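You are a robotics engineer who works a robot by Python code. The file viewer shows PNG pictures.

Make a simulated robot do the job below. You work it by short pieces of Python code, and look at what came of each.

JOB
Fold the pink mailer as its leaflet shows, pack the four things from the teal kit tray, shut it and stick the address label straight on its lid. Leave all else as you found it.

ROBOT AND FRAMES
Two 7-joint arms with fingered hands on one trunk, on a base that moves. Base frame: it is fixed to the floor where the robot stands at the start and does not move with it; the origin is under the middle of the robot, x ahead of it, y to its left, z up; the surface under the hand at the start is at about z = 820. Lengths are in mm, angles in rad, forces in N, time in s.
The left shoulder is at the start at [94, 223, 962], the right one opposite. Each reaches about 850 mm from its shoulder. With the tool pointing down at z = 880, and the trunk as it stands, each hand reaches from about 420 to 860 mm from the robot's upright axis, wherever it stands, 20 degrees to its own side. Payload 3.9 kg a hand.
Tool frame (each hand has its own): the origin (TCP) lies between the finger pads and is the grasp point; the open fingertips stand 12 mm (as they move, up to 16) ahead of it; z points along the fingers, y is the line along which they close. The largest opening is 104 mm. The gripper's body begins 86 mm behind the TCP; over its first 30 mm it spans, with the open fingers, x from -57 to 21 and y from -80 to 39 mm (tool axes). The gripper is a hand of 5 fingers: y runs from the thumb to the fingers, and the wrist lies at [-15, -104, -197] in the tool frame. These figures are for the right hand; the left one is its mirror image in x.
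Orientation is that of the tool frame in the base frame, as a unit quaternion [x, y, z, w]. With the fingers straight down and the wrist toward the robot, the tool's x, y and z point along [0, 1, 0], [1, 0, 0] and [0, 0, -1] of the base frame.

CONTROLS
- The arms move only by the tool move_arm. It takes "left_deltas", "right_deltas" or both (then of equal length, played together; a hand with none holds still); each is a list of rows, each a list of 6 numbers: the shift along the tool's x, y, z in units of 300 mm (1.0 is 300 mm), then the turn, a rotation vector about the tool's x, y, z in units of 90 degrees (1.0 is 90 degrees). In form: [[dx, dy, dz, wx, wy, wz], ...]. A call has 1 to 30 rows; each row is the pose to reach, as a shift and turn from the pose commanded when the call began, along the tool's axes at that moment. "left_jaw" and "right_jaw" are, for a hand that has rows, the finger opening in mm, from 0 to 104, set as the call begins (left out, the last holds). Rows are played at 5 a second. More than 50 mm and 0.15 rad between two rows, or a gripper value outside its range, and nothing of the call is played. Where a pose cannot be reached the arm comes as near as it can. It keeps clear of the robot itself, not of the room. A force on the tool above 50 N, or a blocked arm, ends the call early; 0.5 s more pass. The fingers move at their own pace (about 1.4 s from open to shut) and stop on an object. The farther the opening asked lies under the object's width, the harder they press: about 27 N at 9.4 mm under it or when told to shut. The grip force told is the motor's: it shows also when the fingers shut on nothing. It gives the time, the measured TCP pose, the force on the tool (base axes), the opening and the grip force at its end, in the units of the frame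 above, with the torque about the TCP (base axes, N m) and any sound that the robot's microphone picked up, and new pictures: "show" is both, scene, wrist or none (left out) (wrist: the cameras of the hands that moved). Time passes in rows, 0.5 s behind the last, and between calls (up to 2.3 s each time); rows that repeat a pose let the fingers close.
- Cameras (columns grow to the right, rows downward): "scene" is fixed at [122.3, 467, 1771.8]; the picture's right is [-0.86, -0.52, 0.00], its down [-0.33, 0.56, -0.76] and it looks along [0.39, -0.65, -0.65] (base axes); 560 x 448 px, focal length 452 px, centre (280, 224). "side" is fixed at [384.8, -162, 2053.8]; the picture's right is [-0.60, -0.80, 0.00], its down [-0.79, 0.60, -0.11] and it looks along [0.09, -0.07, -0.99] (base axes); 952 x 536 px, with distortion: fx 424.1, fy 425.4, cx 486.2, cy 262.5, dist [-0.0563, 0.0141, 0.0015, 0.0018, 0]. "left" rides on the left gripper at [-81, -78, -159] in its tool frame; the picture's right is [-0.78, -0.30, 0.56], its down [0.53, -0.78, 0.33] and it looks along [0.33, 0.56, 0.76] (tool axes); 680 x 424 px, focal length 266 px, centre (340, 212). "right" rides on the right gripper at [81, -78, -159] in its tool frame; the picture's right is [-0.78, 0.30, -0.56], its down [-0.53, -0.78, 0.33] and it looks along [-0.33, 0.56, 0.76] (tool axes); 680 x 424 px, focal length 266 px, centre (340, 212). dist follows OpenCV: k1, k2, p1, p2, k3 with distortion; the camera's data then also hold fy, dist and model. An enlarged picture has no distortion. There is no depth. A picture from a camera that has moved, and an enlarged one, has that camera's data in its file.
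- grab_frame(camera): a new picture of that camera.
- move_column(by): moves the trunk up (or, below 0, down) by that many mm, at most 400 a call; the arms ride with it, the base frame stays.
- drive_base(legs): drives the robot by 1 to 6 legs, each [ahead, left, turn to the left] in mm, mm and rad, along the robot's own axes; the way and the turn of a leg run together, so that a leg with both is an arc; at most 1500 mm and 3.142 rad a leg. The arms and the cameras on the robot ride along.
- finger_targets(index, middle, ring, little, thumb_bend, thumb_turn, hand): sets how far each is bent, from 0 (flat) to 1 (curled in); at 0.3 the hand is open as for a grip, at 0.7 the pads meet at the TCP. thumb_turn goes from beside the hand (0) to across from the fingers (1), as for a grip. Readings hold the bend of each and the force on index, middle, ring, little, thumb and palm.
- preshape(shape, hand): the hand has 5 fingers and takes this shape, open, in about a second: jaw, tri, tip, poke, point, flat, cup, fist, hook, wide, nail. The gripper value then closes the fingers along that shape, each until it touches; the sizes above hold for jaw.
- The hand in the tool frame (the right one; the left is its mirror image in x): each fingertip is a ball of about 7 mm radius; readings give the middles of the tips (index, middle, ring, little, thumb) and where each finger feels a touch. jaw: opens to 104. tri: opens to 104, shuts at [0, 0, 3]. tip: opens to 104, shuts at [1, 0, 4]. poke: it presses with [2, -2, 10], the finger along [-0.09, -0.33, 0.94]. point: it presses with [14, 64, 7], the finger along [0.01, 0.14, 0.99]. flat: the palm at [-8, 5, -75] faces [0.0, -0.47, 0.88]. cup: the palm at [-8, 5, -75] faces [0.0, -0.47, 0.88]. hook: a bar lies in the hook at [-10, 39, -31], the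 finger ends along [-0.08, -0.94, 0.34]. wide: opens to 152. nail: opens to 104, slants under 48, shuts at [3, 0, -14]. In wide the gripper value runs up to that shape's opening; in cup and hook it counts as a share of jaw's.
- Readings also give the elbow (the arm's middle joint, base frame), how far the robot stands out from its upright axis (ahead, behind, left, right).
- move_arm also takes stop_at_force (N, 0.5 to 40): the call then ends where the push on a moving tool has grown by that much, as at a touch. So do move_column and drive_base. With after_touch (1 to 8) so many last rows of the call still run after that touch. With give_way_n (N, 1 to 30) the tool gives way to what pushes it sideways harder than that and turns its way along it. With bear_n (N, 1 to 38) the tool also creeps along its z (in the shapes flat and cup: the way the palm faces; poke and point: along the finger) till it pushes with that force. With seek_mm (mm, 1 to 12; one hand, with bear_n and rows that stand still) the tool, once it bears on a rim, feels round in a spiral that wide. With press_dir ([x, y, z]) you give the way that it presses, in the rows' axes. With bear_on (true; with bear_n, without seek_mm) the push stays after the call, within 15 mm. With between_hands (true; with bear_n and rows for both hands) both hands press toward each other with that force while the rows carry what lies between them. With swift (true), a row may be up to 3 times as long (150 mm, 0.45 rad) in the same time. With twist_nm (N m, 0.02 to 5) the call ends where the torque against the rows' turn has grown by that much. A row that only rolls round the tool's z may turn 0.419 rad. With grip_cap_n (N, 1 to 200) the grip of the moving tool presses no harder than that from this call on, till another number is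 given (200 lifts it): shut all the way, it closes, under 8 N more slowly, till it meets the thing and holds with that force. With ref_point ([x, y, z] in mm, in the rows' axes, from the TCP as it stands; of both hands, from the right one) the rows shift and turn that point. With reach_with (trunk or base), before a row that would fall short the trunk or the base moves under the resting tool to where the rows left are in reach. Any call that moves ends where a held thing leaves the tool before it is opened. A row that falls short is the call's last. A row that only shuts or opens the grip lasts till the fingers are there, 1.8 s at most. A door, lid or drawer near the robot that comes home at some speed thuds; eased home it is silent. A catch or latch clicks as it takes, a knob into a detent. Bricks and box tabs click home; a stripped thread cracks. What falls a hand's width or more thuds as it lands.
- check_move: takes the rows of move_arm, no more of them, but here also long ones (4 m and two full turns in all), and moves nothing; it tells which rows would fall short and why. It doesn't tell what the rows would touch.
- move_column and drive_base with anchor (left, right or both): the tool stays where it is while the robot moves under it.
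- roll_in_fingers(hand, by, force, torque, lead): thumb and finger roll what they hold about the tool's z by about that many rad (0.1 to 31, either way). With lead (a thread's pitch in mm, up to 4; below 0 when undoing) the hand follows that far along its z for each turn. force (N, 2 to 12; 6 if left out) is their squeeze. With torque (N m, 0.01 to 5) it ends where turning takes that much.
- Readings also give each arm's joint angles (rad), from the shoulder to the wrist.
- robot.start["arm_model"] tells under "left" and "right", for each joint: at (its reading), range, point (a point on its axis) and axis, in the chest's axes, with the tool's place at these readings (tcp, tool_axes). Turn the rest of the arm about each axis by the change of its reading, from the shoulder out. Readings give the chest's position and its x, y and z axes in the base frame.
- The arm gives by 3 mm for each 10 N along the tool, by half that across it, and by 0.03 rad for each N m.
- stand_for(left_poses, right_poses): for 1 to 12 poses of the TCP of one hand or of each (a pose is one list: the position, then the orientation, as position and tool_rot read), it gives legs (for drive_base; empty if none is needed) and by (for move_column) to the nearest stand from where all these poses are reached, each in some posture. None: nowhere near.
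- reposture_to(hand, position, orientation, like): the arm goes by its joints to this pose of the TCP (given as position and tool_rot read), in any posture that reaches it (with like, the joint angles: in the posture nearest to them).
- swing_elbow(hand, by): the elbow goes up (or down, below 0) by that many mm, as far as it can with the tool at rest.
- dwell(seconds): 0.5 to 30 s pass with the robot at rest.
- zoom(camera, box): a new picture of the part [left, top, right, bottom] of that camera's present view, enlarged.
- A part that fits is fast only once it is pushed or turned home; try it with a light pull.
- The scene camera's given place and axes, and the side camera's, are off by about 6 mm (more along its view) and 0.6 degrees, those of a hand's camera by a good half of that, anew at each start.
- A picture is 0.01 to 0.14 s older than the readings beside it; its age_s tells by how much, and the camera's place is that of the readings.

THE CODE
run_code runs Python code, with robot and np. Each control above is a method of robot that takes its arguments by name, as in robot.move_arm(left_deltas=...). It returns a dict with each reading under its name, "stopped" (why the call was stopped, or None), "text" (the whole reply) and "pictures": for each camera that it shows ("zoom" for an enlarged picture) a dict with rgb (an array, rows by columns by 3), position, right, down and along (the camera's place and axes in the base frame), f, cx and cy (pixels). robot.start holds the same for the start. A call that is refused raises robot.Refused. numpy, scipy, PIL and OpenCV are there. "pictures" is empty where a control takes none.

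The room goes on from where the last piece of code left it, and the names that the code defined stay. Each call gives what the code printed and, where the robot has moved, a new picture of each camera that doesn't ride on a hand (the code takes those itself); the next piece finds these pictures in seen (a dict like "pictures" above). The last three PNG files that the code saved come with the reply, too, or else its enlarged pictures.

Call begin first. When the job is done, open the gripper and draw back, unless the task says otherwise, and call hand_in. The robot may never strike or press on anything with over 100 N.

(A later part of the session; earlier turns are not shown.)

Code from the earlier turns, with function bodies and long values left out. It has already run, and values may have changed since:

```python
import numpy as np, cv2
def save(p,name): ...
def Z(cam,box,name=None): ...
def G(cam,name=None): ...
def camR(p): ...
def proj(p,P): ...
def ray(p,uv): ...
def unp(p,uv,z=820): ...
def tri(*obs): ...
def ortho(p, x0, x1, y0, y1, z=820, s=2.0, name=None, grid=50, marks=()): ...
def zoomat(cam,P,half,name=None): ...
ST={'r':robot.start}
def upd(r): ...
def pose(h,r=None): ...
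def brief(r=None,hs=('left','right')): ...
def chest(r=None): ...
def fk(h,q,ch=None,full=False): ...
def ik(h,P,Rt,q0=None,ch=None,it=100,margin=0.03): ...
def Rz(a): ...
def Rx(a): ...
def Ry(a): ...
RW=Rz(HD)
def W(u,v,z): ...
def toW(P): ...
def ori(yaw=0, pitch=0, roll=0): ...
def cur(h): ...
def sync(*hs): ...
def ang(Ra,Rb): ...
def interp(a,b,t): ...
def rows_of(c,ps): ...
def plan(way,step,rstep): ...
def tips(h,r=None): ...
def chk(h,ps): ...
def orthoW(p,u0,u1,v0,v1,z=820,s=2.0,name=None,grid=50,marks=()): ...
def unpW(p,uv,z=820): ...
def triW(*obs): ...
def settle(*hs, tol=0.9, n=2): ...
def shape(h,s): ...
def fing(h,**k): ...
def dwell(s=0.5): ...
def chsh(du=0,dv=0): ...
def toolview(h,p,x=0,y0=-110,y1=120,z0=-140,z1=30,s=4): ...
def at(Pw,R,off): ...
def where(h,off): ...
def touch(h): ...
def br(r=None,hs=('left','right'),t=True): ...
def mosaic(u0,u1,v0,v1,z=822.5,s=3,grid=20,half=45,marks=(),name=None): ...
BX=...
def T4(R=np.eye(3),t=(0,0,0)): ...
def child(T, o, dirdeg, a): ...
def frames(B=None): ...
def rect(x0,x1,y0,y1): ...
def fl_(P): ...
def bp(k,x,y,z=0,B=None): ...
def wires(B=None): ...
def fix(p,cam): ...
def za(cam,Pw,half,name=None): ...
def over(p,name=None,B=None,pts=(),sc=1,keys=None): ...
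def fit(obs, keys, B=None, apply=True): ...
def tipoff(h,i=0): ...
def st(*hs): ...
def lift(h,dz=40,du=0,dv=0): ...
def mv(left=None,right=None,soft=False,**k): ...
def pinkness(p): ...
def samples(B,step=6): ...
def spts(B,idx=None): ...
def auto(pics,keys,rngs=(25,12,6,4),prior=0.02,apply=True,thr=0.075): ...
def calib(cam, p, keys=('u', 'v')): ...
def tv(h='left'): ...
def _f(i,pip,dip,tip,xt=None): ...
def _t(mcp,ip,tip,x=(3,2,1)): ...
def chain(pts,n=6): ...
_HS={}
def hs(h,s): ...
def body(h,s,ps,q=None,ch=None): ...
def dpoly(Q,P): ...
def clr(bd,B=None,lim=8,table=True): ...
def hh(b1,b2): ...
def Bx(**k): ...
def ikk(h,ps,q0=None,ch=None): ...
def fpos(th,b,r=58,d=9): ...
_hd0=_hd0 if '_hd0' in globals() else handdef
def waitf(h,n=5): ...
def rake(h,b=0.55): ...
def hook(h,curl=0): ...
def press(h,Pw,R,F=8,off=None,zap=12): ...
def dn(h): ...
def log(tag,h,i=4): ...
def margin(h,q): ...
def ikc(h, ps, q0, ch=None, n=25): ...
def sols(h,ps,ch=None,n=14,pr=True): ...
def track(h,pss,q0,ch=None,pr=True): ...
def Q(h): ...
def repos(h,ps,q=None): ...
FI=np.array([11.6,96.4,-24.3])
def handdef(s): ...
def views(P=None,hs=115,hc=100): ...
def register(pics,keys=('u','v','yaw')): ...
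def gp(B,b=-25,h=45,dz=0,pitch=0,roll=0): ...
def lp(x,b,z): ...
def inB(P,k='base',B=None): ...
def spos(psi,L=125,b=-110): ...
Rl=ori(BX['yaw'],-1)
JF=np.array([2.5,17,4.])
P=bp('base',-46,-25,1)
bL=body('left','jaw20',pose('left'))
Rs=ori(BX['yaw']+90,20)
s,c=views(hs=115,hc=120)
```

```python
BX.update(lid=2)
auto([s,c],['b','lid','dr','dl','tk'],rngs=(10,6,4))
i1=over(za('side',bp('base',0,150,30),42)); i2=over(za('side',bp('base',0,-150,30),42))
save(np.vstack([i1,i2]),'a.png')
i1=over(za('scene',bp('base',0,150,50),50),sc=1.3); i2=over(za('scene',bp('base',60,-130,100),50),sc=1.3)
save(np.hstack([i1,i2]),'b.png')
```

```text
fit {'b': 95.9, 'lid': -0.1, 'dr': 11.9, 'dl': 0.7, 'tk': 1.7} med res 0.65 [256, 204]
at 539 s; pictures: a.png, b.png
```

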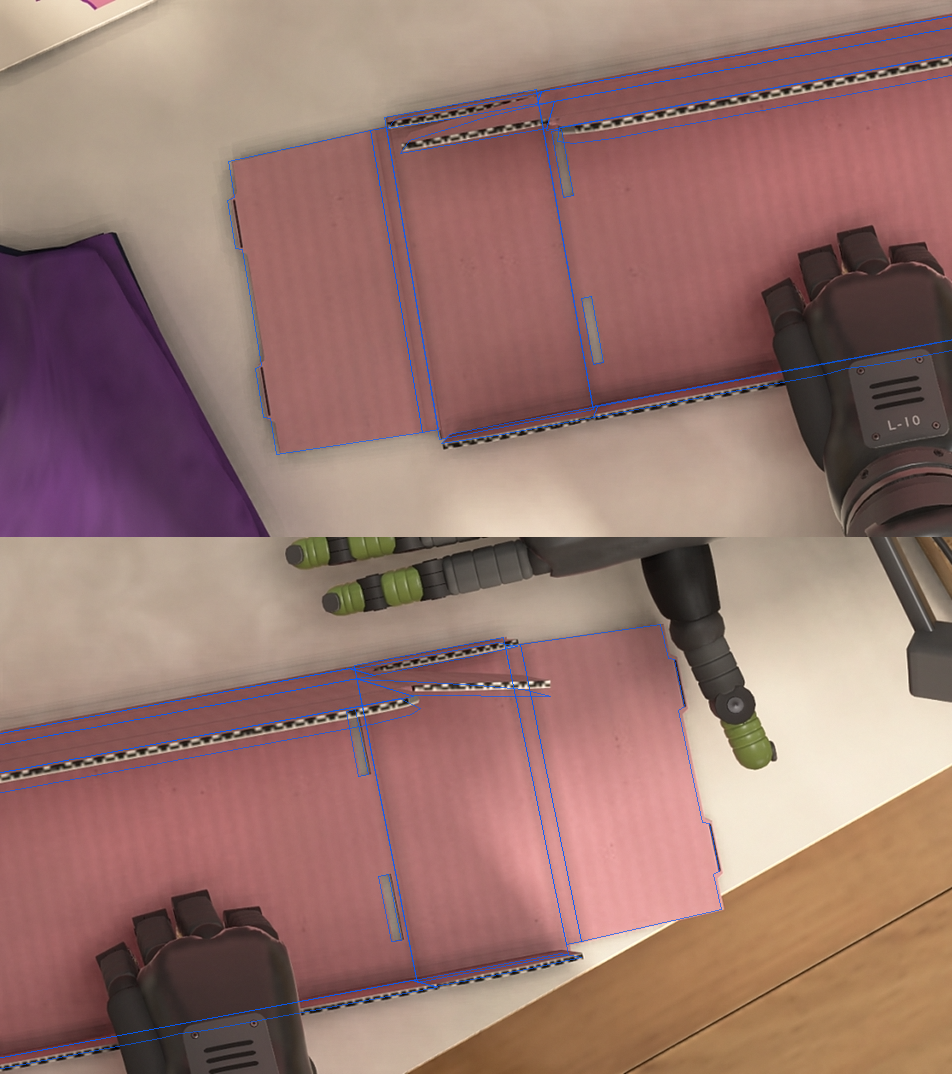

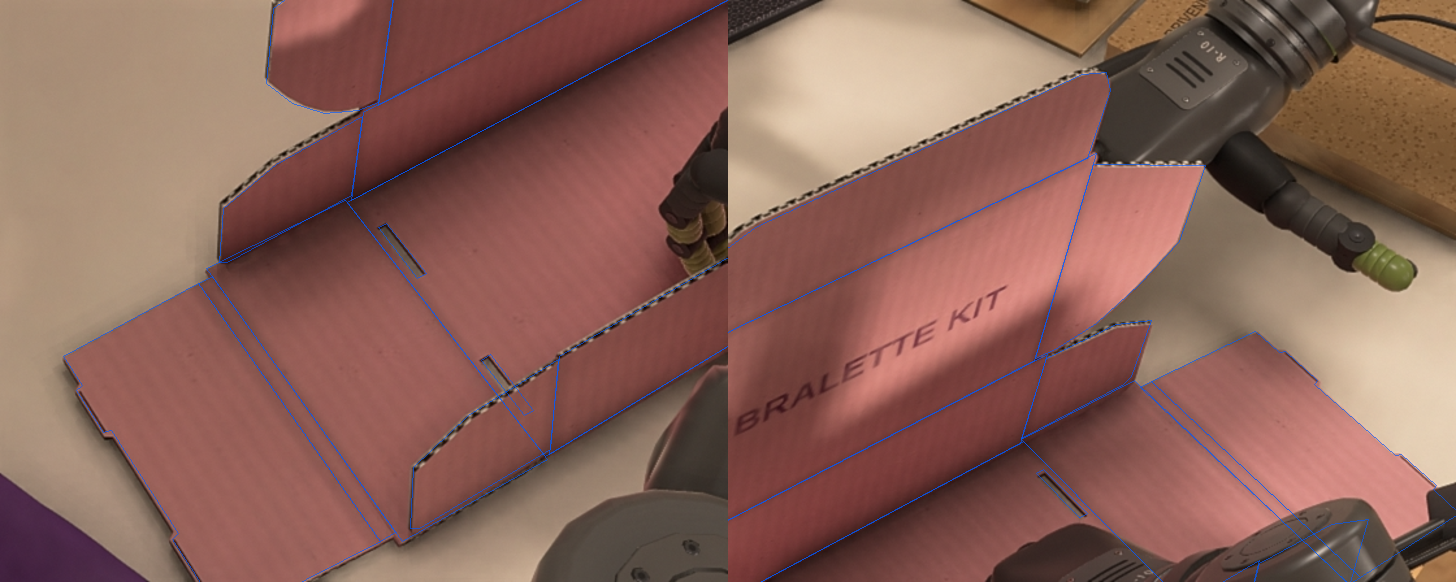

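```python
BX.update(b=95.5,lid=0,dr=11,dl=0,tk=0,f=90.5)
LI=np.array([-54,76,-36.5])
path=[at(spos(70,100,-200),Rs,FI),at(spos(108,135,-235),Rs,LI),at(spos(108,135,-138),Rs,LI)]
for p_ in path: print(clr(body('right','spread',p_),lim=15),hh(bL,body('right','spread',p_)))
for x in (90,70,55): print(x,clr(body('right','spread',at(spos(x,135,-138),Rs,LI)),Bx(b=x-3,dr=0),lim=12))
mv(right=path,step=15); st('right')
def back(psi):
    mv(right=[at(spos(x,135,-138),Rs,LI) for x in np.linspace(100,psi,5)],step=10,hold=1,quiet=True); log(psi,'right',3)
    s,c=views(hs=115,hc=120)
    mv(right=[at(spos(x,135,-138),Rs,LI) for x in np.linspace(psi+8,108,4)],step=12,quiet=True)
    b0=BX['b']; BX.update(b=psi,dr=-5); auto([s,c],['b','lid','dr'],rngs=(15,8,5,4)); BX.update(b=b0-2,lid=0,dr=8)
    s,c=views(hs=115,hc=120); auto([s,c],['u','v','yaw','b','lid','dr'],rngs=(20,12,8,5,4)); return s,c
s,c=back(62)
over(c,'a.png',sc=1.5);
```

```text
[] (200.2, 'palm', 'I')
[] (127.4, 'cam', 'I')
[(12.7, 'dr', 'L')] (58.3, 'palm', 'M')
90 [(-0.8, 'dr', 'L')]
70 [(-0.9, 'dr', 'L')]
55 [(-1.0, 'dr', 'L')]
R [ 264.  -339.7  890.5] F [ 0.4 -0.   0.4] w 168.5 ff [0.0, 0.0, 0.0, 0.1, 0.0, 0.0] err [-2.1  2.2  0.9] 
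62 [ 435.9 -339.2  940.2] F [0.1 0.4 0.1] [0.0, 0.0, 0.0, 0.5, 0.0, 0.1] | other [ 1.9  2.5 20.3] [('L', [-58.0, 75.1, -33.4])]
fit {'b': 61.2, 'lid': -4.1, 'dr': 3.7} med res 0.87 [237, 207]
fit {'u': 353.2, 'v': -164.0, 'yaw': -19.1, 'b': 73.9, 'lid': 25.7, 'dr': 295.1} med res 1.13 [151, 125]
at 552 s; pictures: scene, side, a.png
```

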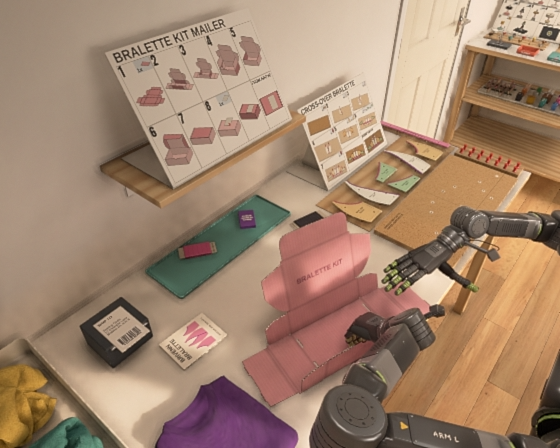

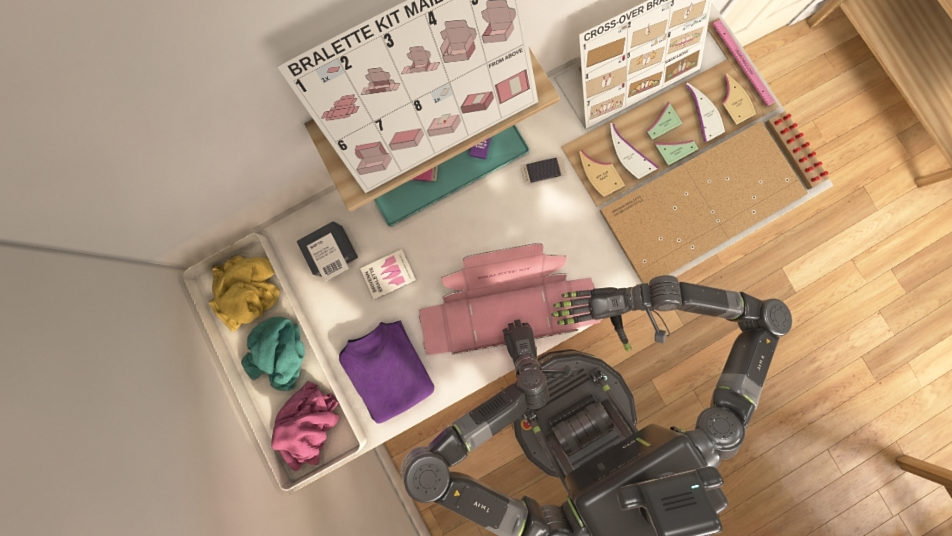

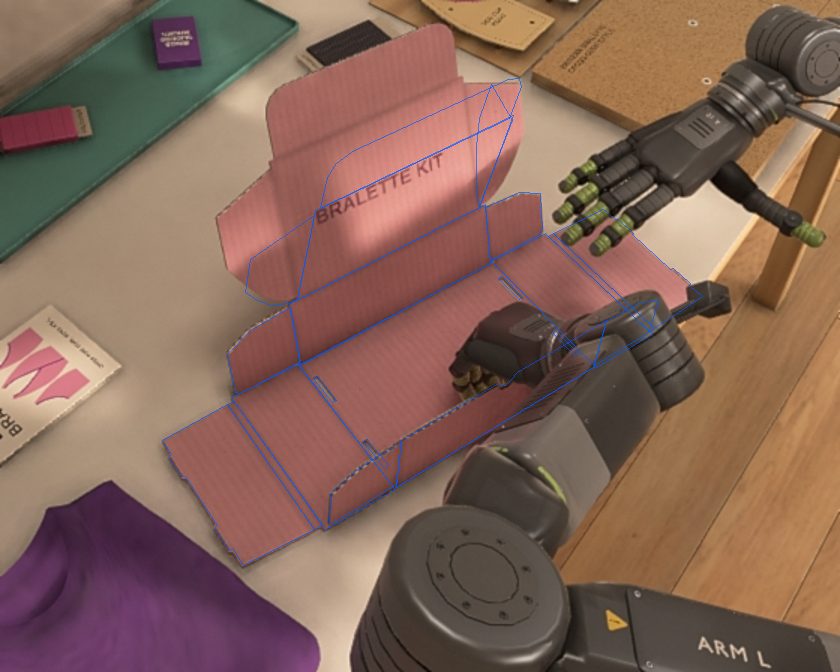

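```python
src=r'''
def score(pics,PK,B):
    t=0
    for p,(s,val,gr) in zip(pics,PK):
        sil=np.zeros(s.shape,np.uint8)
        for k,Q_ in wires(B):
            uv=proj(p,Q_@RW.T)
            if k!='slot' and (abs(uv)<5e3).all(): cv2.fillPoly(sil,[np.round((uv-.5)*8).astype(np.int32)],1,shift=3)
        pk=s>0.075; free=(~pk)&(val>115)&~gr
        w=(np.linalg.norm(W(B['u'],B['v'],850)-p['position'])/p['f'])**2
        t+=w*(pk[sil>0].sum()-free[sil>0].sum())
    return t
def scan(pics,key,vals,pr=True):
    PK=[pinkness(p) for p in pics]; sc=[score(pics,PK,Bx(**{key:v})) for v in vals]; BX[key]=float(vals[int(np.argmax(sc))])
    if pr: print('scan',key,BX[key])
'''
open('h14.py','w').write(src); exec(src)
BX.update(lid=0,dr=10); scan([s,c],'b',np.arange(60,100,2.)); auto([s,c],['b','lid','dr'],rngs=(8,5,4))
path=[at(spos(108,135,-235),Rs,LI),at(spos(55,100,-200),Rs,FI),at(spos(58,88,-98),Rs,FI)]
pp=[cur('right')]+path
for a_,b_ in zip(pp[:-1],pp[1:]): print(min([clr(body('right','spread',interp(a_,b_,t)),lim=40)[:1] or [(99,)] for t in np.linspace(0,1,6)]))
mv(right=path,step=15); st('right')
def fwd(psi):
    mv(right=[at(spos(x,88,-98),Rs,FI) for x in np.linspace(75,psi-8,4)],step=8,quiet=True)
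    mv(right=[at(spos(psi,88,-98),Rs,FI)],step=4,hold=1,stop_at_force=7,quiet=True); log(psi,'right',0)
    s,c=views(hs=115,hc=120)
    mv(right=[at(spos(x,88,-98),Rs,FI) for x in (110,95,80,62)],step=12,quiet=True)
    BX.update(lid=3,dr=15); scan([s,c],'b',np.arange(115,140,1.))
    s,c=views(hs=115,hc=120); BX.update(lid=0,dr=11); scan([s,c],'b',np.arange(70,100,1.)); auto([s,c],['u','v','yaw','b','lid','dr'],rngs=(8,5,4)); return s,c
s,c=fwd(122)
over(c,'a.png',sc=1.5);
```

```text
scan b 72.0
fit {'b': 74.3, 'lid': -3.9, 'dr': 4.3} med res 0.87 [248, 206]
[(99,)]
[(38.4, 'dr', 'M')]
[(11.9, 'dr', 'I')]
R [ 418.9 -380.2  839.1] F [-0.1 -0.2  0.2] w 168.5 ff [0.1, 0.0, 0.1, 0.0, 0.0, 0.0] err [ 2.  -3.4 -1.2] 
122 [ 347.  -264.4  896.9] F [ 2.4 -0.9  0.8] [2.0, 0.0, 0.0, 0.1, 0.0, 0.0] | other [ 0.7  2.3 18.9] [('I', [13.8, 94.8, -22.0])]
scan b 125.0
scan b 93.0
fit {'u': 352.5, 'v': -163.5, 'yaw': -19.2, 'b': 93.3, 'lid': -0.6, 'dr': 6.4} med res 1.33 [239, 203]
at 566 s; pictures: scene, side, a.png
```

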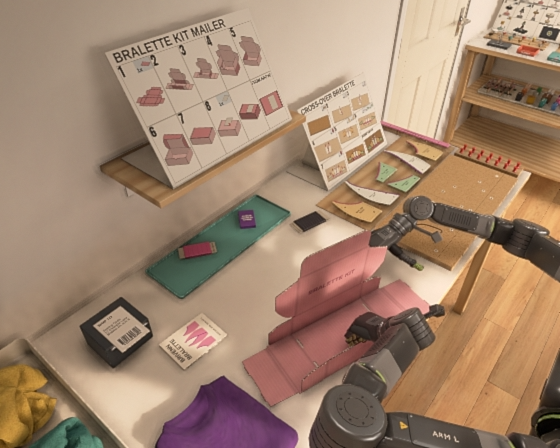

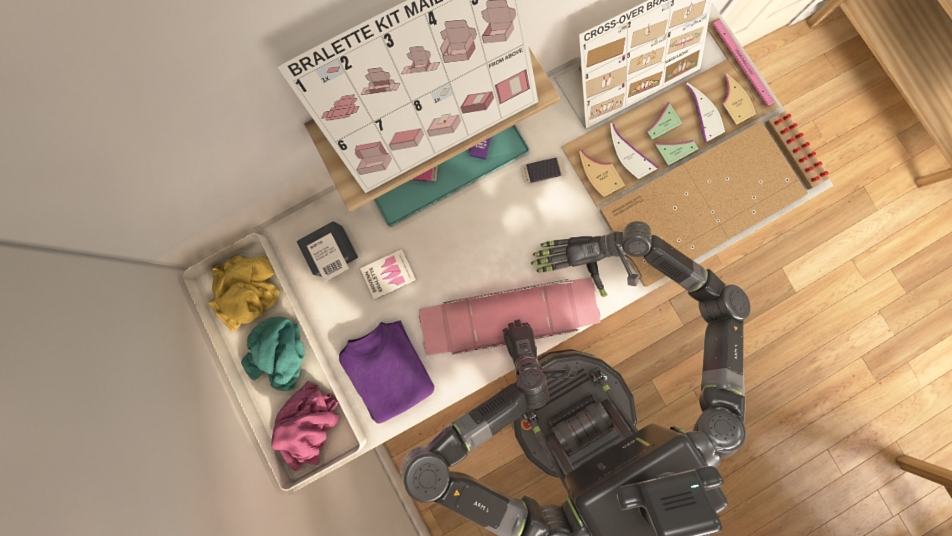

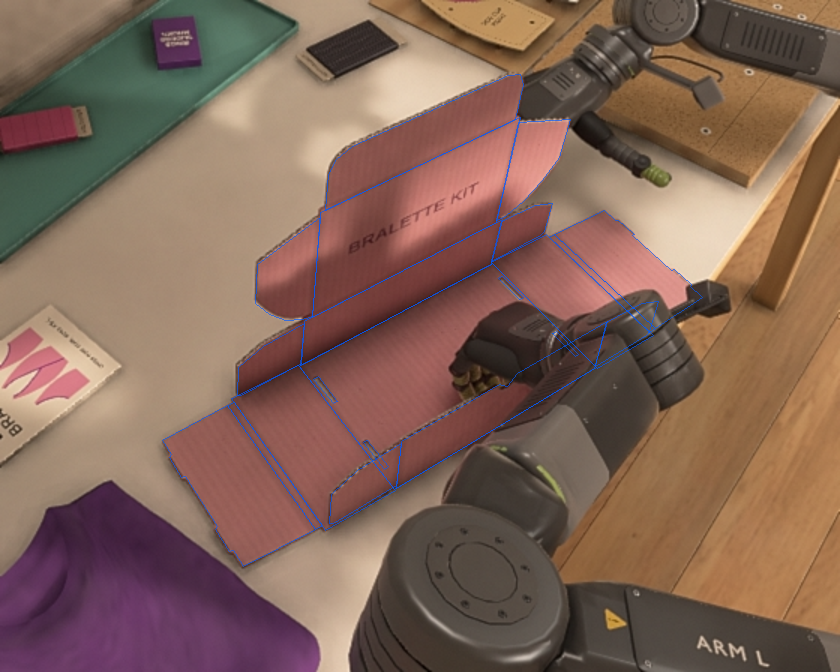

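```python
path=[at(spos(60,100,-200),Rs,FI),at(spos(108,135,-235),Rs,LI),at(spos(108,135,-138),Rs,LI)]
mv(right=path,step=15,quiet=True); st('right')
def back(psi):
    mv(right=[at(spos(x,135,-138),Rs,LI) for x in np.linspace(100,psi,4)],step=8,hold=1,quiet=True); log(psi,'right',3)
    s,c=views(hs=115,hc=120)
    mv(right=[at(spos(x,135,-138),Rs,LI) for x in np.linspace(psi+8,108,4)],step=10,quiet=True)
    BX.update(lid=-2,dr=3); scan([s,c],'b',np.arange(60,95,1.)); BX.update(lid=-1,dr=5)
    s,c=views(hs=115,hc=120); scan([s,c],'b',np.arange(70,100,1.)); auto([s,c],['u','v','yaw','b','lid','dr'],rngs=(8,5,4)); return s,c
s,c=back(78)
over(c,'a.png',sc=1.5);
```

```text
78 [ 401.9 -325.4  953.7] F [-0.4 -0.3  0.3] [0.0, 0.1, 0.0, 0.3, 0.1, 0.0] | other [-0.1  0.8 20.4] []
scan b 76.0
scan b 79.0
fit {'u': 353.1, 'v': -164.5, 'yaw': -19.1, 'b': 79.5, 'lid': -2.3, 'dr': 5.5} med res 0.83 [238, 217]
at 577 s; pictures: scene, side, a.png
```

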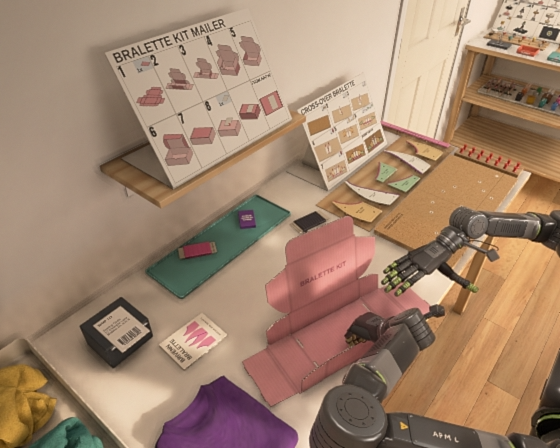

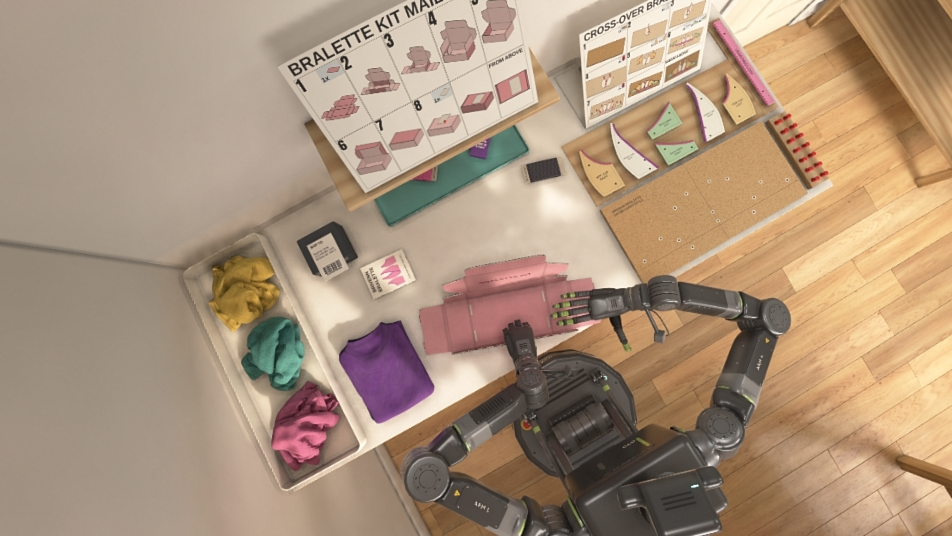

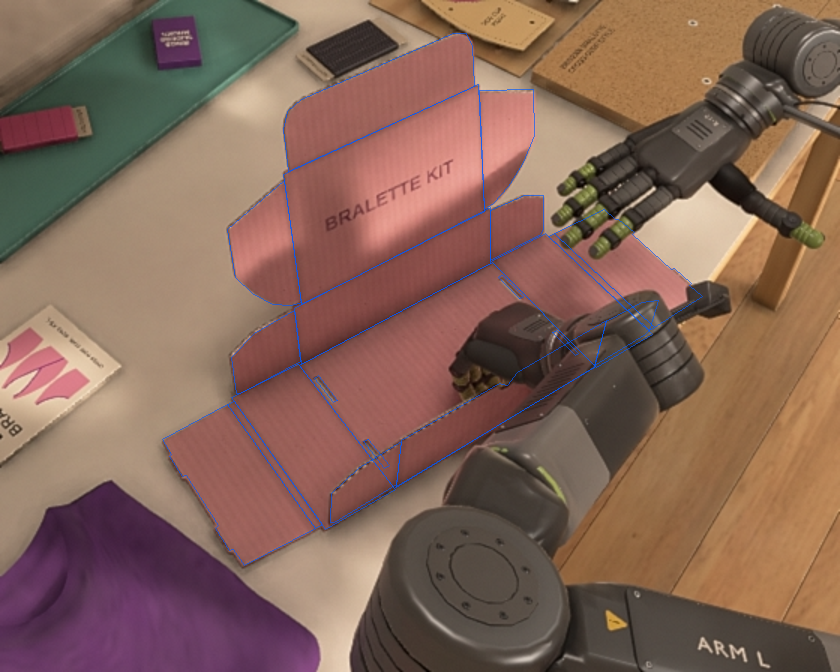

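```python
src=r'''
_hd2=_hd2 if '_hd2' in globals() else handdef
def handdef(s):
    if s=='stick': return [_hd0('flat')[0]]+_hd0('point')[1:]
    return _hd2(s)
def stick(h):
    shape(h,'point'); waitf(h); fing(h,index=0); waitf(h); print(ST['r'][h+'_fingertips']); return tipoff(h)
def oriB(y=0,p=0,r=0,B=None): return ori((B or BX)['yaw']+y,p,r)
def epos(k,phi,r=52,z=34,d=8.5,B=None):
    sg=1 if k in('fl','br') else -1
    B=dict(B or BX); B[k]=phi
    return bp(k,r,sg*z,-d,B),B
def pathclr(h,s,pss,Bs,other=None,skip=(),lim=40):
    m=(99,); mh=(99,)
    for ps,B in zip(pss,Bs):
        bd=body(h,s,ps); c=[x for x in clr(bd,B,lim=lim) if (x[1],x[2]) not in skip]
        if c: m=min(m,c[0])
        if other is not None: mh=min(mh,hh(bd,other))
    return m,mh
'''
open('h15.py','w').write(src); exec(src)
SI=np.array([12,97,-24.])
bL=body('left','jaw20',at(bp('base',-46,50,8),oriB(0,0),JF))
for k in ('fr','br'):
    res=[]
    for y in (0,30,60,90):
        for p_ in (-45,-25,0):
            for r_ in (-15,0,20):
                R=oriB(y,p_,r_); pss=[];Bs=[]
                for phi in (0,30,60,95,130):
                    for bb in ((80,92) if k=='br' else (88,)):
                        P,B=epos(k,phi,B=Bx(b=bb)); pss.append(at(P,R,SI)); Bs.append(B)
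                m,mh=pathclr('right','stick',pss,Bs,bL,skip=[(k,'I')]); res.append((min(m[0],mh[0]-15),y,p_,r_,m,mh))
    res.sort(key=lambda x:-x[0]); print(k)
    for x in res[:7]: print('  ',x)
```

```text
fr
   (25.8, 90, 0, -15, (25.8, 'base', 'I'), (99,))
   (25.8, 90, 0, 0, (25.8, 'base', 'I'), (99,))
   (25.3, 90, -25, -15, (25.3, 'base', 'I'), (98.2, 'cam', 'cam'))
   (25.0, 90, -45, 0, (25.0, 'ro', 'I'), (65.6, 'cam', 'cam'))
   (23.9, 60, -25, 20, (23.9, 'f', 'T'), (99,))
   (22.200000000000003, 90, -45, -15, (24.8, 'fr', 'T'), (37.2, 'cam', 'cam'))
   (21.8, 90, -25, 0, (21.8, 'dr', 'palm'), (99,))
br
   (24.4, 60, 0, 0, (24.4, 'base', 'I'), (99,))
   (23.7, 0, -45, 20, (23.7, 'base', 'I'), (99,))
   (23.0, 60, 0, -15, (23.0, 'fr', 'T'), (95.0, 'cam', 'cam'))
   (19.7, 60, 0, 20, (19.7, 'ro', 'R'), (99,))
   (17.7, 30, -25, 20, (17.7, 'fr', 'T'), (93.5, 'cam', 'cam'))
   (11.600000000000001, 60, -25, -15, (19.9, 'dr', 'palm'), (26.6, 'cam', 'cam'))
   (9.7, 30, -25, 0, (9.7, 'fr', 'T'), (27.5, 'cam', 'cam'))
at 577 s; pictures: none, as the robot has not moved
```

```python
mv(right=at(bp('base',-30,-290,190),Rs,LI),step=25)
SI=stick('right')
lift('left',18)
Rl=oriB(0,-1)
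P=bp('base',-46,48,1)
mv(left=at(P+[0,0,20],Rl,JF),step=10); st('left')
mv(left=at(P,Rl,JF),step=2,stop_at_force=3,quiet=True)
mv(left=(None,None),hold=8,bear_n=18,bear_on=True,press_dir=dn('left'))
s,c=views(); auto([s],['u','v','yaw'],rngs=(8,4))
bL=body('left','jaw20',pose('left'))
Re=oriB(78,-8)
for k in ('fr','br'):
    E=[epos(k,phi) for phi in (-10,30,60,95,130)]
    print(k,pathclr('right','stick',[at(P,Re,SI) for P,B in E],[B for P,B in E],bL,skip=[(k,'I')]))
    chk('right',[at(E[0][0]+[0,0,70],Re,SI)]+[at(P,Re,SI) for P,B in E])
```

```text
R [ 161.6 -465.2  951.3] F [0.7 0.2 0.2] w 168.4 ff [0.0, 0.0, 0.1, 0.0, 0.0, 0.0] err [2.1 1.4 0.1] 
[[11.6, 95.1, -25.1], [-9.9, -7.5, -57.8], [-24.7, -9.5, -63.2], [-37.0, -10.3, -67.1], [18.5, 30.6, -26.0]]
!! off target left 13.5 0.027
L [ 283.2 -167.6  840.2] F [-0.3 -0.1  0.7] w 20.9 ff [0.0, 0.1, 0.1, 0.0, 0.0, 0.0]  
L [308.8 -98.5 849.1] F [-0.   0.1  0.3] w 20.4 ff [0.1, 0.0, 0.0, 0.0, 0.1, 0.0] err [0.3 2.4 2.3] 
L [ 309.  -102.7  835.2] F [-0.4  0.5  0.8] w 21.0 ff [0.6, 0.1, 0.2, 0.0, 0.0, 0.0]   touch I:[-10.4  17.3  11.8]@[ 321.7 -118.   823. ]
  STOP: stopped in row 8 (left hand): the force on the tool changed by as much as was asked; the commanded pose now li
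L [ 310.1 -102.   834.9] F [ 0.3  1.  15.8] w 20.4 ff [15.0, 3.1, 0.1, 0.0, 0.1, 0.0]   touch I:[-10.2  16.9  11.9]@[ 322.7 -117.1  823. ] M:[ 7.  14.3 11.9]@[ 325.9 -100.   823.1]
fit {'u': 353.5, 'v': -165.0, 'yaw': -19.0} med res 0.69 [252]
fr ((24.2, 'base', 'I'), (99,))
every row is in reach
right fingertips at the last pose, as now bent (base frame): [[270.0, -269.0, 856.0], [227.0, -360.0, 902.0], [238.0, -370.0, 908.0], [248.0, -378.0, 912.0], [226.0, -316.0, 866.0]]
br ((1.0, 'dr', 'palm'), (99,))
every row is in reach
right fingertips at the last pose, as now bent (base frame): [[324.0, -296.0, 864.0], [281.0, -386.0, 909.0], [292.0, -396.0, 916.0], [301.0, -404.0, 920.0], [279.0, -342.0, 874.0]]
at 594 s; pictures: scene, side, 594_zoom.png, 595_zoom.png
```

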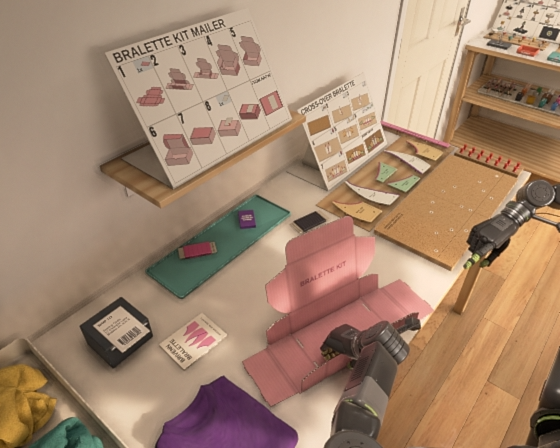

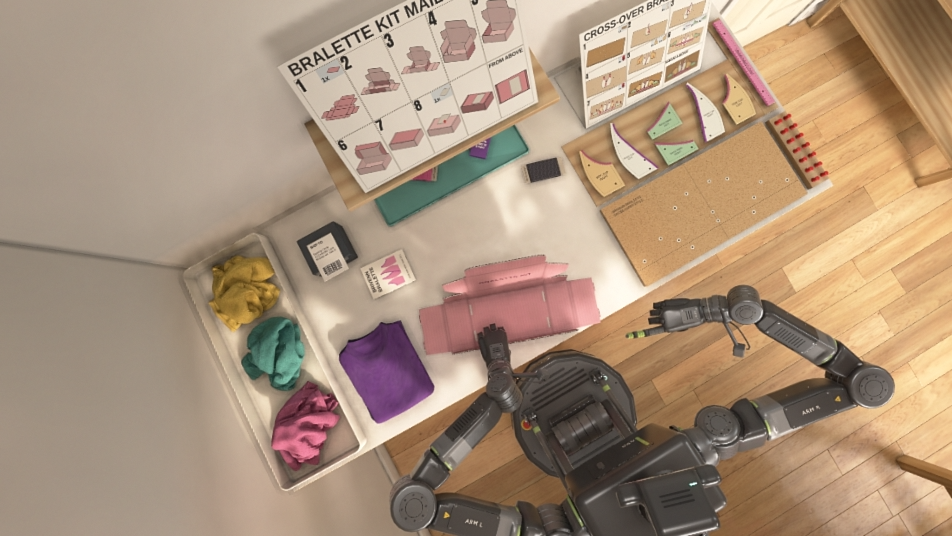

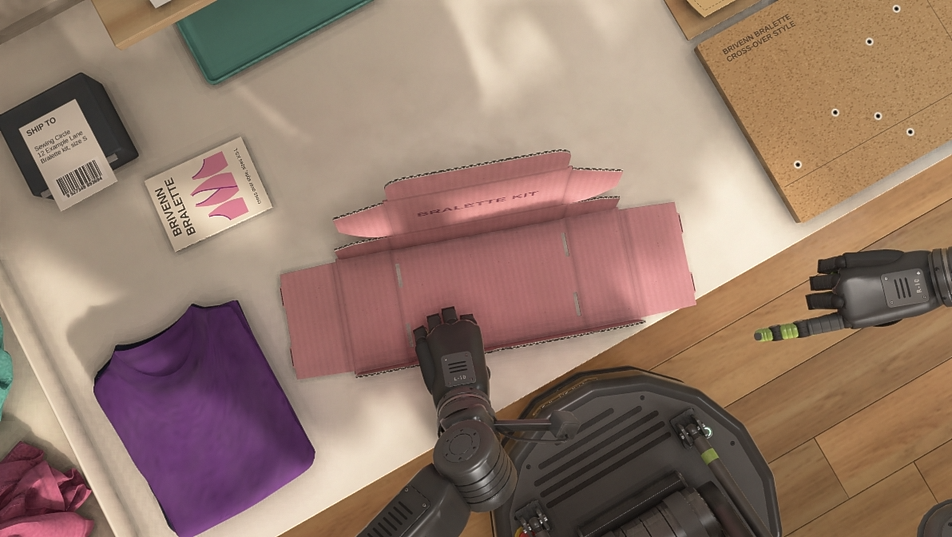

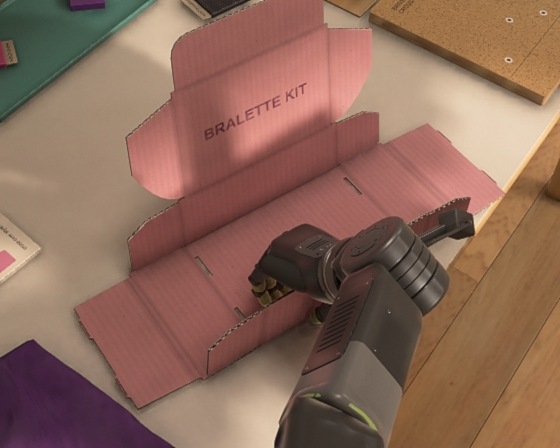

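```python
src=r'''
def lift(h,dz=40,du=0,dv=0):
    sync(h); tg=(pose(h)[0]+W(du,dv,dz),pose(h)[1])
    for k in range(3):
        import io,contextlib
        with contextlib.redirect_stdout(io.StringIO()): mv(quiet=True,step=15,**{h:tg})
        if np.linalg.norm(pose(h)[0]-tg[0])<3: break
        sync(h)
def ear(h,k,R,phi1=126,start=-12,z=28,r=52,first=True,off=None):
    off=SI if off is None else off
    E=lambda phi: at(epos(k,phi,r=r,z=z)[0],R,off)
    if first:
        p0=E(start); mv(quiet=True,step=25,**{h:[(p0[0]+[0,0,65],R)]}); st(h); mv(quiet=True,step=12,**{h:p0})
    n=int((phi1-start)/15)+1
    A=np.linspace(start,phi1,n+1)[1:]
    mv(quiet=True,step=8,hold=1,**{h:[E(x) for x in A[:len(A)//2]]}); log(A[len(A)//2-1],h,0)
    mv(quiet=True,step=8,hold=1,**{h:[E(x) for x in A[len(A)//2:]]}); log(phi1,h,0)
    p1=za('side',bp(k,0,0),42)
    mv(quiet=True,step=10,**{h:[E(x) for x in np.linspace(phi1-12,60,5)]})
    return p1
'''
open('h16.py','w').write(src); exec(src)
p1=ear('right','fr',Re)
mv(right=(cur('right')[0]+W(-25,-50,40),None),step=15,quiet=True)
i1=over(p1,B=Bx(fr=124)); BX['fr']=88
p2=za('side',bp('fr',0,0),42); i2=over(p2); save(np.vstack([i1,i2]),'a.png')
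```

```text
57.0 [ 278.2 -282.7  859.5] F [-1.5 -0.3 -1.1] [1.1, 0.1, 0.0, 0.0, 0.0, 0.1] | other [-3.6  0.4 18.8] [('I', [5.1, 110.7, -35.4])]
126 [ 306.6 -229.9  859.9] F [ 0.8 -0.3  0.6] [0.6, 0.0, 0.1, 0.1, 0.0, 0.0] | other [-2.2  1.5 18.9] [('I', [15.2, 111.3, -34.3])]
at 609 s; pictures: scene, side, a.png
```

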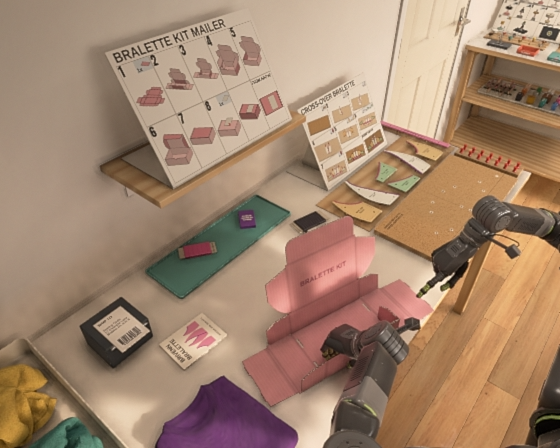

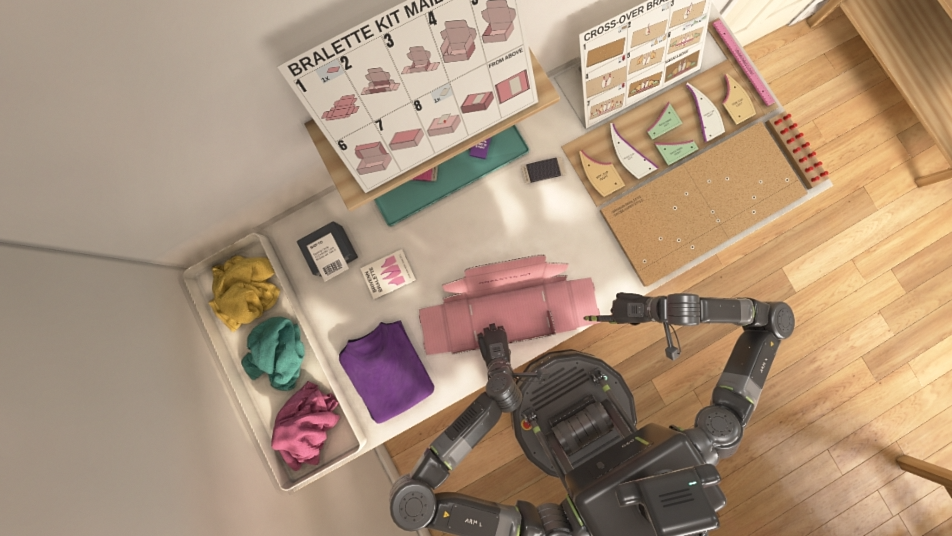

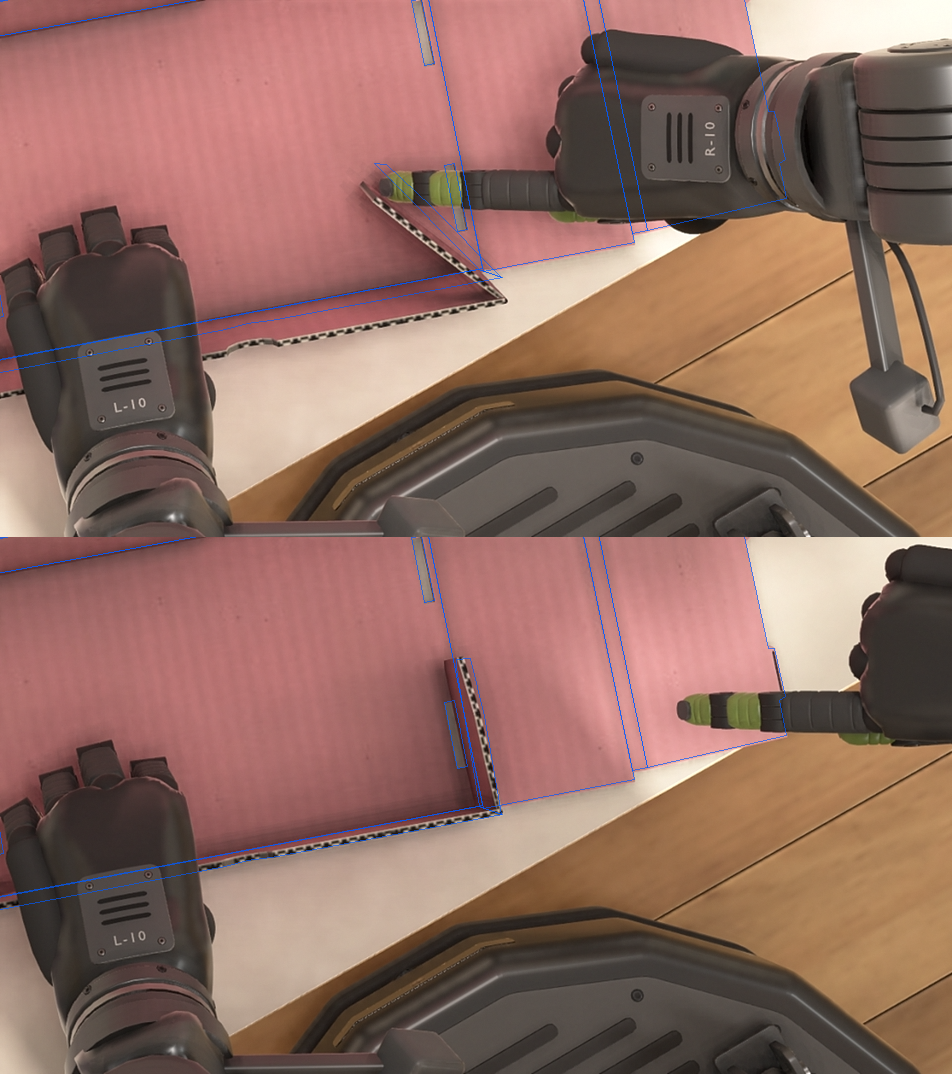

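```python
BX['fr']=91
print(ST['r']['right_fingertips'][0],SI); SI=tipoff('right')
_hd3=handdef
def handdef(s):
    if s=='stick': return [_f(0,(70,-60),(92,-46),(SI[1],SI[2]),xt=12)]+_hd0('point')[1:]
    return _hd3(s)
_HS.clear()
for y,p_ in ((60,0),(60,-8),(55,-5),(70,0)):
    Re=oriB(y,p_); E=[epos('br',phi,z=28,B=Bx(b=bb)) for phi in (-14,0,30,60,95,130) for bb in (80,92)]
    print(y,p_,pathclr('right','stick',[at(P,Re,SI) for P,B in E],[B for P,B in E],bL,skip=[('br','I'),('base','I'),('ro','I'),('table','I')]))
Re=oriB(60,-3)
P0=epos('br',-14,z=28)[0]
Pa=P0+ (bp('base',0,-45,0)-bp('base',0,0,0))+[0,0,35]
pp=[cur('right'),at(bp('base',0,-235,90),Re,SI),at(Pa,Re,SI),at(P0,Re,SI)]
for a_,b_ in zip(pp[:-1],pp[1:]): print(min([clr(body('right','stick',interp(a_,b_,t)),lim=40)[:1] or [(99,)] for t in np.linspace(0,1,6)]))
```

```text
[12.0, 96.0, -24.3] [ 11.6  95.1 -25.1]
60 0 ((12.8, 'fr', 'I'), (99,))
60 -8 ((14.5, 'fr', 'I'), (92.6, 'cam', 'cam'))
55 -5 ((13.9, 'fr', 'I'), (84.2, 'cam', 'cam'))
70 0 ((15.2, 'fr', 'I'), (99,))
[(99,)]
[(24.8, 'br', 'I')]
[(0.8, 'br', 'I')]
at 609 s; pictures: none, as the robot has not moved
```

```python
Re=oriB(64,-3)
P0=epos('br',-24,z=28)[0]
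Pa=P0+ (bp('base',0,-50,0)-bp('base',0,0,0))+[0,0,35]
pp=[cur('right'),at(bp('base',0,-245,90),Re,SI),at(Pa,Re,SI),at(P0,Re,SI)]
for a_,b_ in zip(pp[:-1],pp[1:]): print(min([clr(body('right','stick',interp(a_,b_,t)),lim=40)[:1] or [(99,)] for t in np.linspace(0,1,6)]))
mv(right=pp[1:3],step=20,quiet=True); st('right'); mv(right=pp[3],step=10,quiet=True)
BX['b']=85
p1=ear('right','br',Re,start=-24,first=False,phi1=125,z=26)
mv(right=(cur('right')[0]+(bp('base',-15,-50,40)-bp('base',0,0,0)),None),step=15,quiet=True)
i1=over(p1,B=Bx(br=124)); BX['br']=90
s,c=views(); scan([s,c],'b',np.arange(70,100,1.))
p2=za('side',bp('br',0,0),42); i2=over(p2); save(np.vstack([i1,i2]),'a.png')
```

```text
[(99,)]
[(29.5, 'br', 'I')]
[(7.9, 'br', 'I')]
50.5 [ 344.2 -317.7  852.8] F [-0.9 -0.7 -0.7] [1.1, 0.1, 0.1, 0.1, 0.0, 0.0] | other [ 0.7 -1.4 16.8] [('I', [17.5, 105.1, -27.7])]
125 [ 360.8 -256.5  860.6] F [-0.8 -1.1  0.9] [1.1, 0.0, 0.0, 0.1, 0.0, 0.0] | other [ 0.6 -2.2 17.5] [('I', [1.6, 109.5, -34.4])]
scan b 80.0
at 625 s; pictures: scene, side, a.png
```

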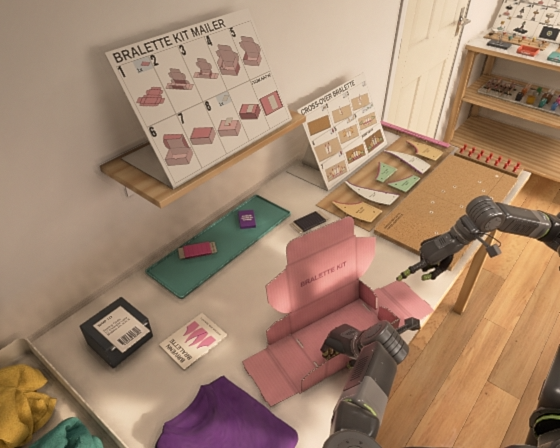

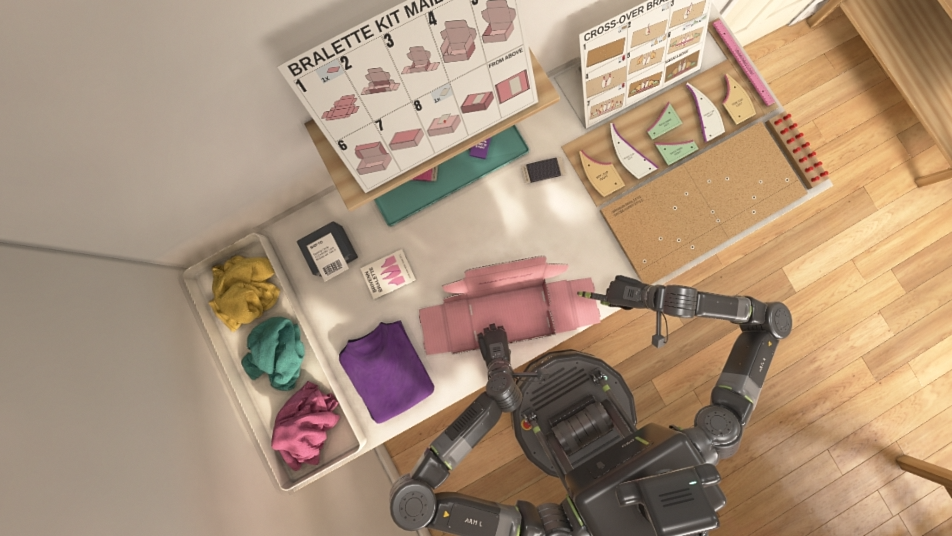

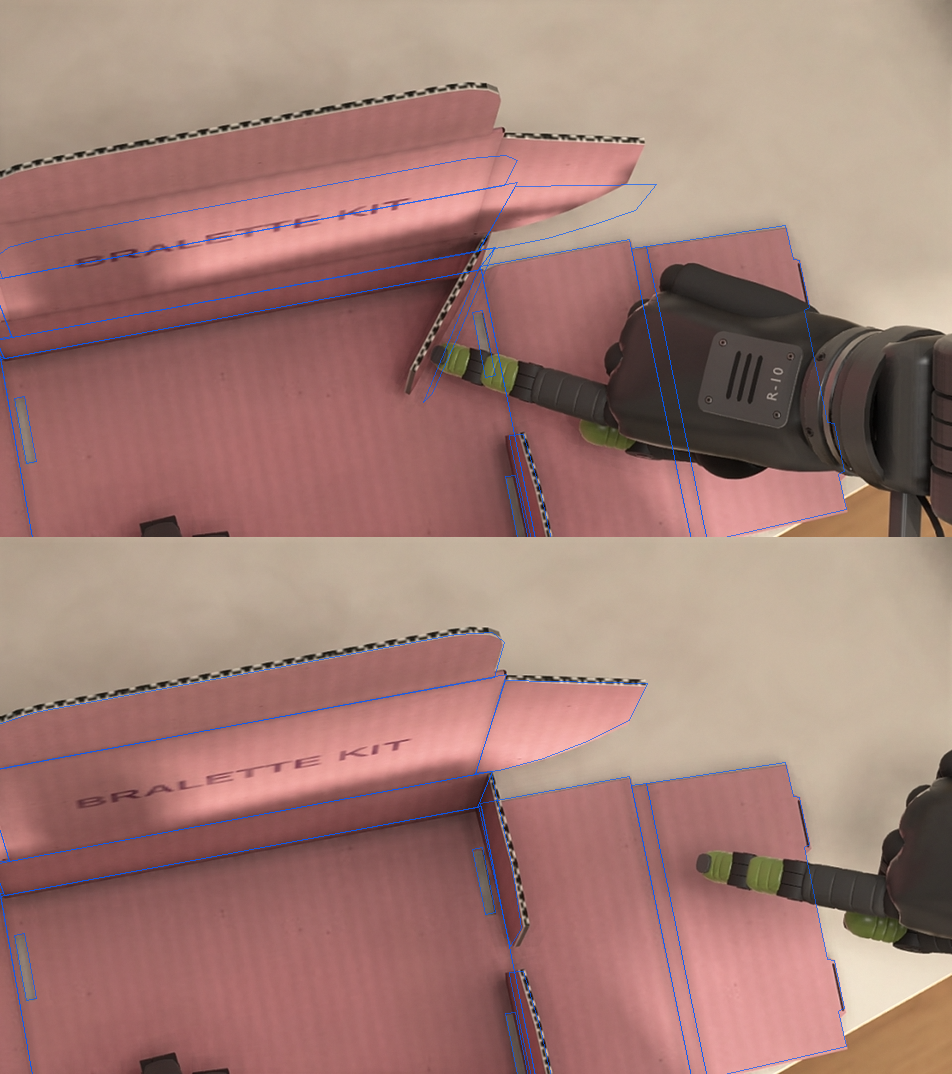

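```python
BX['br']=89
SIL=SI*[-1,1,1]; JFR=JF*[-1,1,1]
pH=at(bp('base',-46,-45,8),oriB(0,-1),JFR); bR=body('right','jaw20',pH)
print(clr(bR,lim=10)); print('right now',Q('right').round(2).tolist()); sols('right',pH)
print('left now',Q('left').round(2).tolist())
for k,cands in (('fl',[(-78,-8,0),(-60,-25,-20),(-60,-10,0)]),('bl',[(-64,-3,0),(-50,-10,-10),(-30,-25,-20)])):
    for y,p_,r_ in cands:
        R=oriB(y,p_,r_); E=[epos(k,phi,z=28) for phi in (-20,0,30,60,95,128)]; pss=[at(P,R,SIL) for P,B in E]
        print(k,y,p_,r_,pathclr('left','stick',pss,[B for P,B in E],bR,skip=[(k,'I'),('base','I'),('lo','I'),('table','I')]))
        for q in sols('left',pss[0],pr=False,n=8)[:3]:
            t=track('left',pss,q,pr=False)
            if t: print('     ',np.round(t[0],2).tolist(),np.round(t[-1],2).tolist(),'m %.2f'%min(margin('left',x).min() for x in t),toW(fk('left',t[0],None,True)[2][3]))
```

```text
[(-1.8, 'f', 'T'), (-0.8, 'base', 'M'), (1.2, 'base', 'I'), (1.2, 'table', 'M'), (3.2, 'base', 'R'), (3.2, 'table', 'I'), (3.2, 'table', 'T'), (3.4, 'base', 'T'), (5.2, 'table', 'R')]
right now [1.02, 1.12, -0.62, 2.23, 1.4, -1.38, 0.16]
    2.07  0.08 -1.93  1.92 -1.90  1.50 -0.94 m 0.48 elbow [ 204.5 -444.4 1150.5]
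    2.01  0.10 -1.88  1.92  1.21 -1.56  2.18 m 0.45 elbow [ 209.1 -450.2 1133.9]
left now [2.03, 0.78, -1.97, 2.18, -2.16, 1.02, -1.86]
fl -78 -8 0 ((24.7, 'li', 'T'), (99,))
      [1.72, 1.05, -1.56, 1.44, -1.09, 1.44, 1.81] [1.73, 0.8, -1.57, 1.34, -1.1, 1.37, 1.93] m 0.54 [  74.   282.7 1048.2]
      [1.54, 1.03, -1.28, 1.44, 1.94, -1.53, -1.29] [1.6, 0.79, -1.35, 1.34, 1.91, -1.47, -1.17] m 0.46 [  74.9  280.4 1019.8]
fl -60 -25 -20 ((25.1, 'ls', 'I'), (99,))
      [1.97, 0.87, -1.91, 1.32, -1.01, 1.62, 2.21] [1.93, 0.6, -1.9, 1.14, -0.95, 1.58, 2.28] m 0.35 [ 114.8  246.2 1096.9]
      [1.89, 0.88, -1.77, 1.32, 2.06, -1.68, -0.9] [1.85, 0.62, -1.72, 1.14, 2.07, -1.65, -0.82] m 0.30 [ 114.7  248.9 1080.4]
      [2.19, -0.22, 2.29, 1.32, 0.92, 1.56, 1.01] [2.17, -0.3, 2.42, 1.14, 0.94, 1.58, 1.27] m 0.10 [ 189.5  -48.1 1178.6]
fl -60 -10 0 ((19.2, 'f', 'T'), (85.6, 'cam', 'cam'))
      [1.6, 1.2, -1.39, 1.68, -1.24, 1.35, 2.22] [1.67, 0.94, -1.46, 1.61, -1.29, 1.28, 2.38] m 0.62 [  30.6  306.6 1035.5]
      [1.52, 1.19, -1.28, 1.68, 1.87, -1.38, -0.92] [1.53, 0.93, -1.26, 1.6, 1.76, -1.37, -0.74] m 0.58 [  31.3  305.6 1026. ]
      [2.29, -0.19, 2.3, 1.68, 1.28, 1.39, 0.55] [2.34, -0.3, 2.5, 1.61, 1.28, 1.27, 0.79] m 0.07 [ 175.2  -40.1 1210.3]
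bl -64 -3 0 ((13.5, 'li', 'T'), (99,))
      [1.7, 0.4, -1.54, 0.38, -1.0, 1.49, 1.64] [1.7, 0.78, -1.53, 1.28, -1.1, 1.24, 2.11] m 0.34 [ 202.7  116.7 1037.8]
      [1.76, 0.05, 1.91, 0.38, 1.82, 1.64, 1.28] [2.14, -0.28, 2.34, 1.28, 1.44, 1.49, 0.86] m 0.12 [ 219.4   42.5 1051.4]
      [1.6, 0.36, -0.96, 0.37, 1.59, -1.59, -1.48] [1.48, 0.75, -1.16, 1.28, 1.81, -1.4, -0.97] m 0.33 [ 203.7  109.4 1018. ]
bl -50 -10 -10 ((22.5, 'li', 'M'), (89.5, 'cam', 'cam'))
      [1.73, 0.46, -1.61, 0.54, -1.04, 1.49, 2.04] [1.79, 0.78, -1.65, 1.33, -1.09, 1.28, 2.46] m 0.51 [ 196.2  134.5 1048.6]
      [1.64, 0.44, -1.26, 0.54, 1.79, -1.57, -1.07] [1.58, 0.76, -1.28, 1.33, 1.83, -1.43, -0.62] m 0.43 [ 196.5  131.8 1027.8]
      [1.83, -0.04, 2.0, 0.54, 1.61, 1.65, 1.52] [2.19, -0.31, 2.38, 1.33, 1.32, 1.45, 1.18] m 0.09 [ 220.3   13.5 1073.1]
bl -30 -25 -20 ((25.6, 'fl', 'T'), (93.2, 'cam', 'cam'))
      [1.8, 0.34, -1.77, 0.4, -0.99, 1.65, 2.39] [2.08, 0.64, -2.11, 1.27, -0.79, 1.28, 2.74] m 0.26 [ 208.2   99.1 1064.5]
      [1.73, 0.34, -1.43, 0.4, 1.83, -1.71, -0.73] [1.74, 0.7, -1.5, 1.27, 1.94, -1.53, -0.24] m 0.30 [ 208.6   98.9 1050.4]
      [1.84, -0.02, 2.01, 0.4, 1.45, 1.74, 2.0] [2.22, -0.33, 2.4, 1.27, 1.14, 1.49, 1.67] m 0.07 [ 220.    19.5 1074.9]
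at 625 s; pictures: none, as the robot has not moved
```

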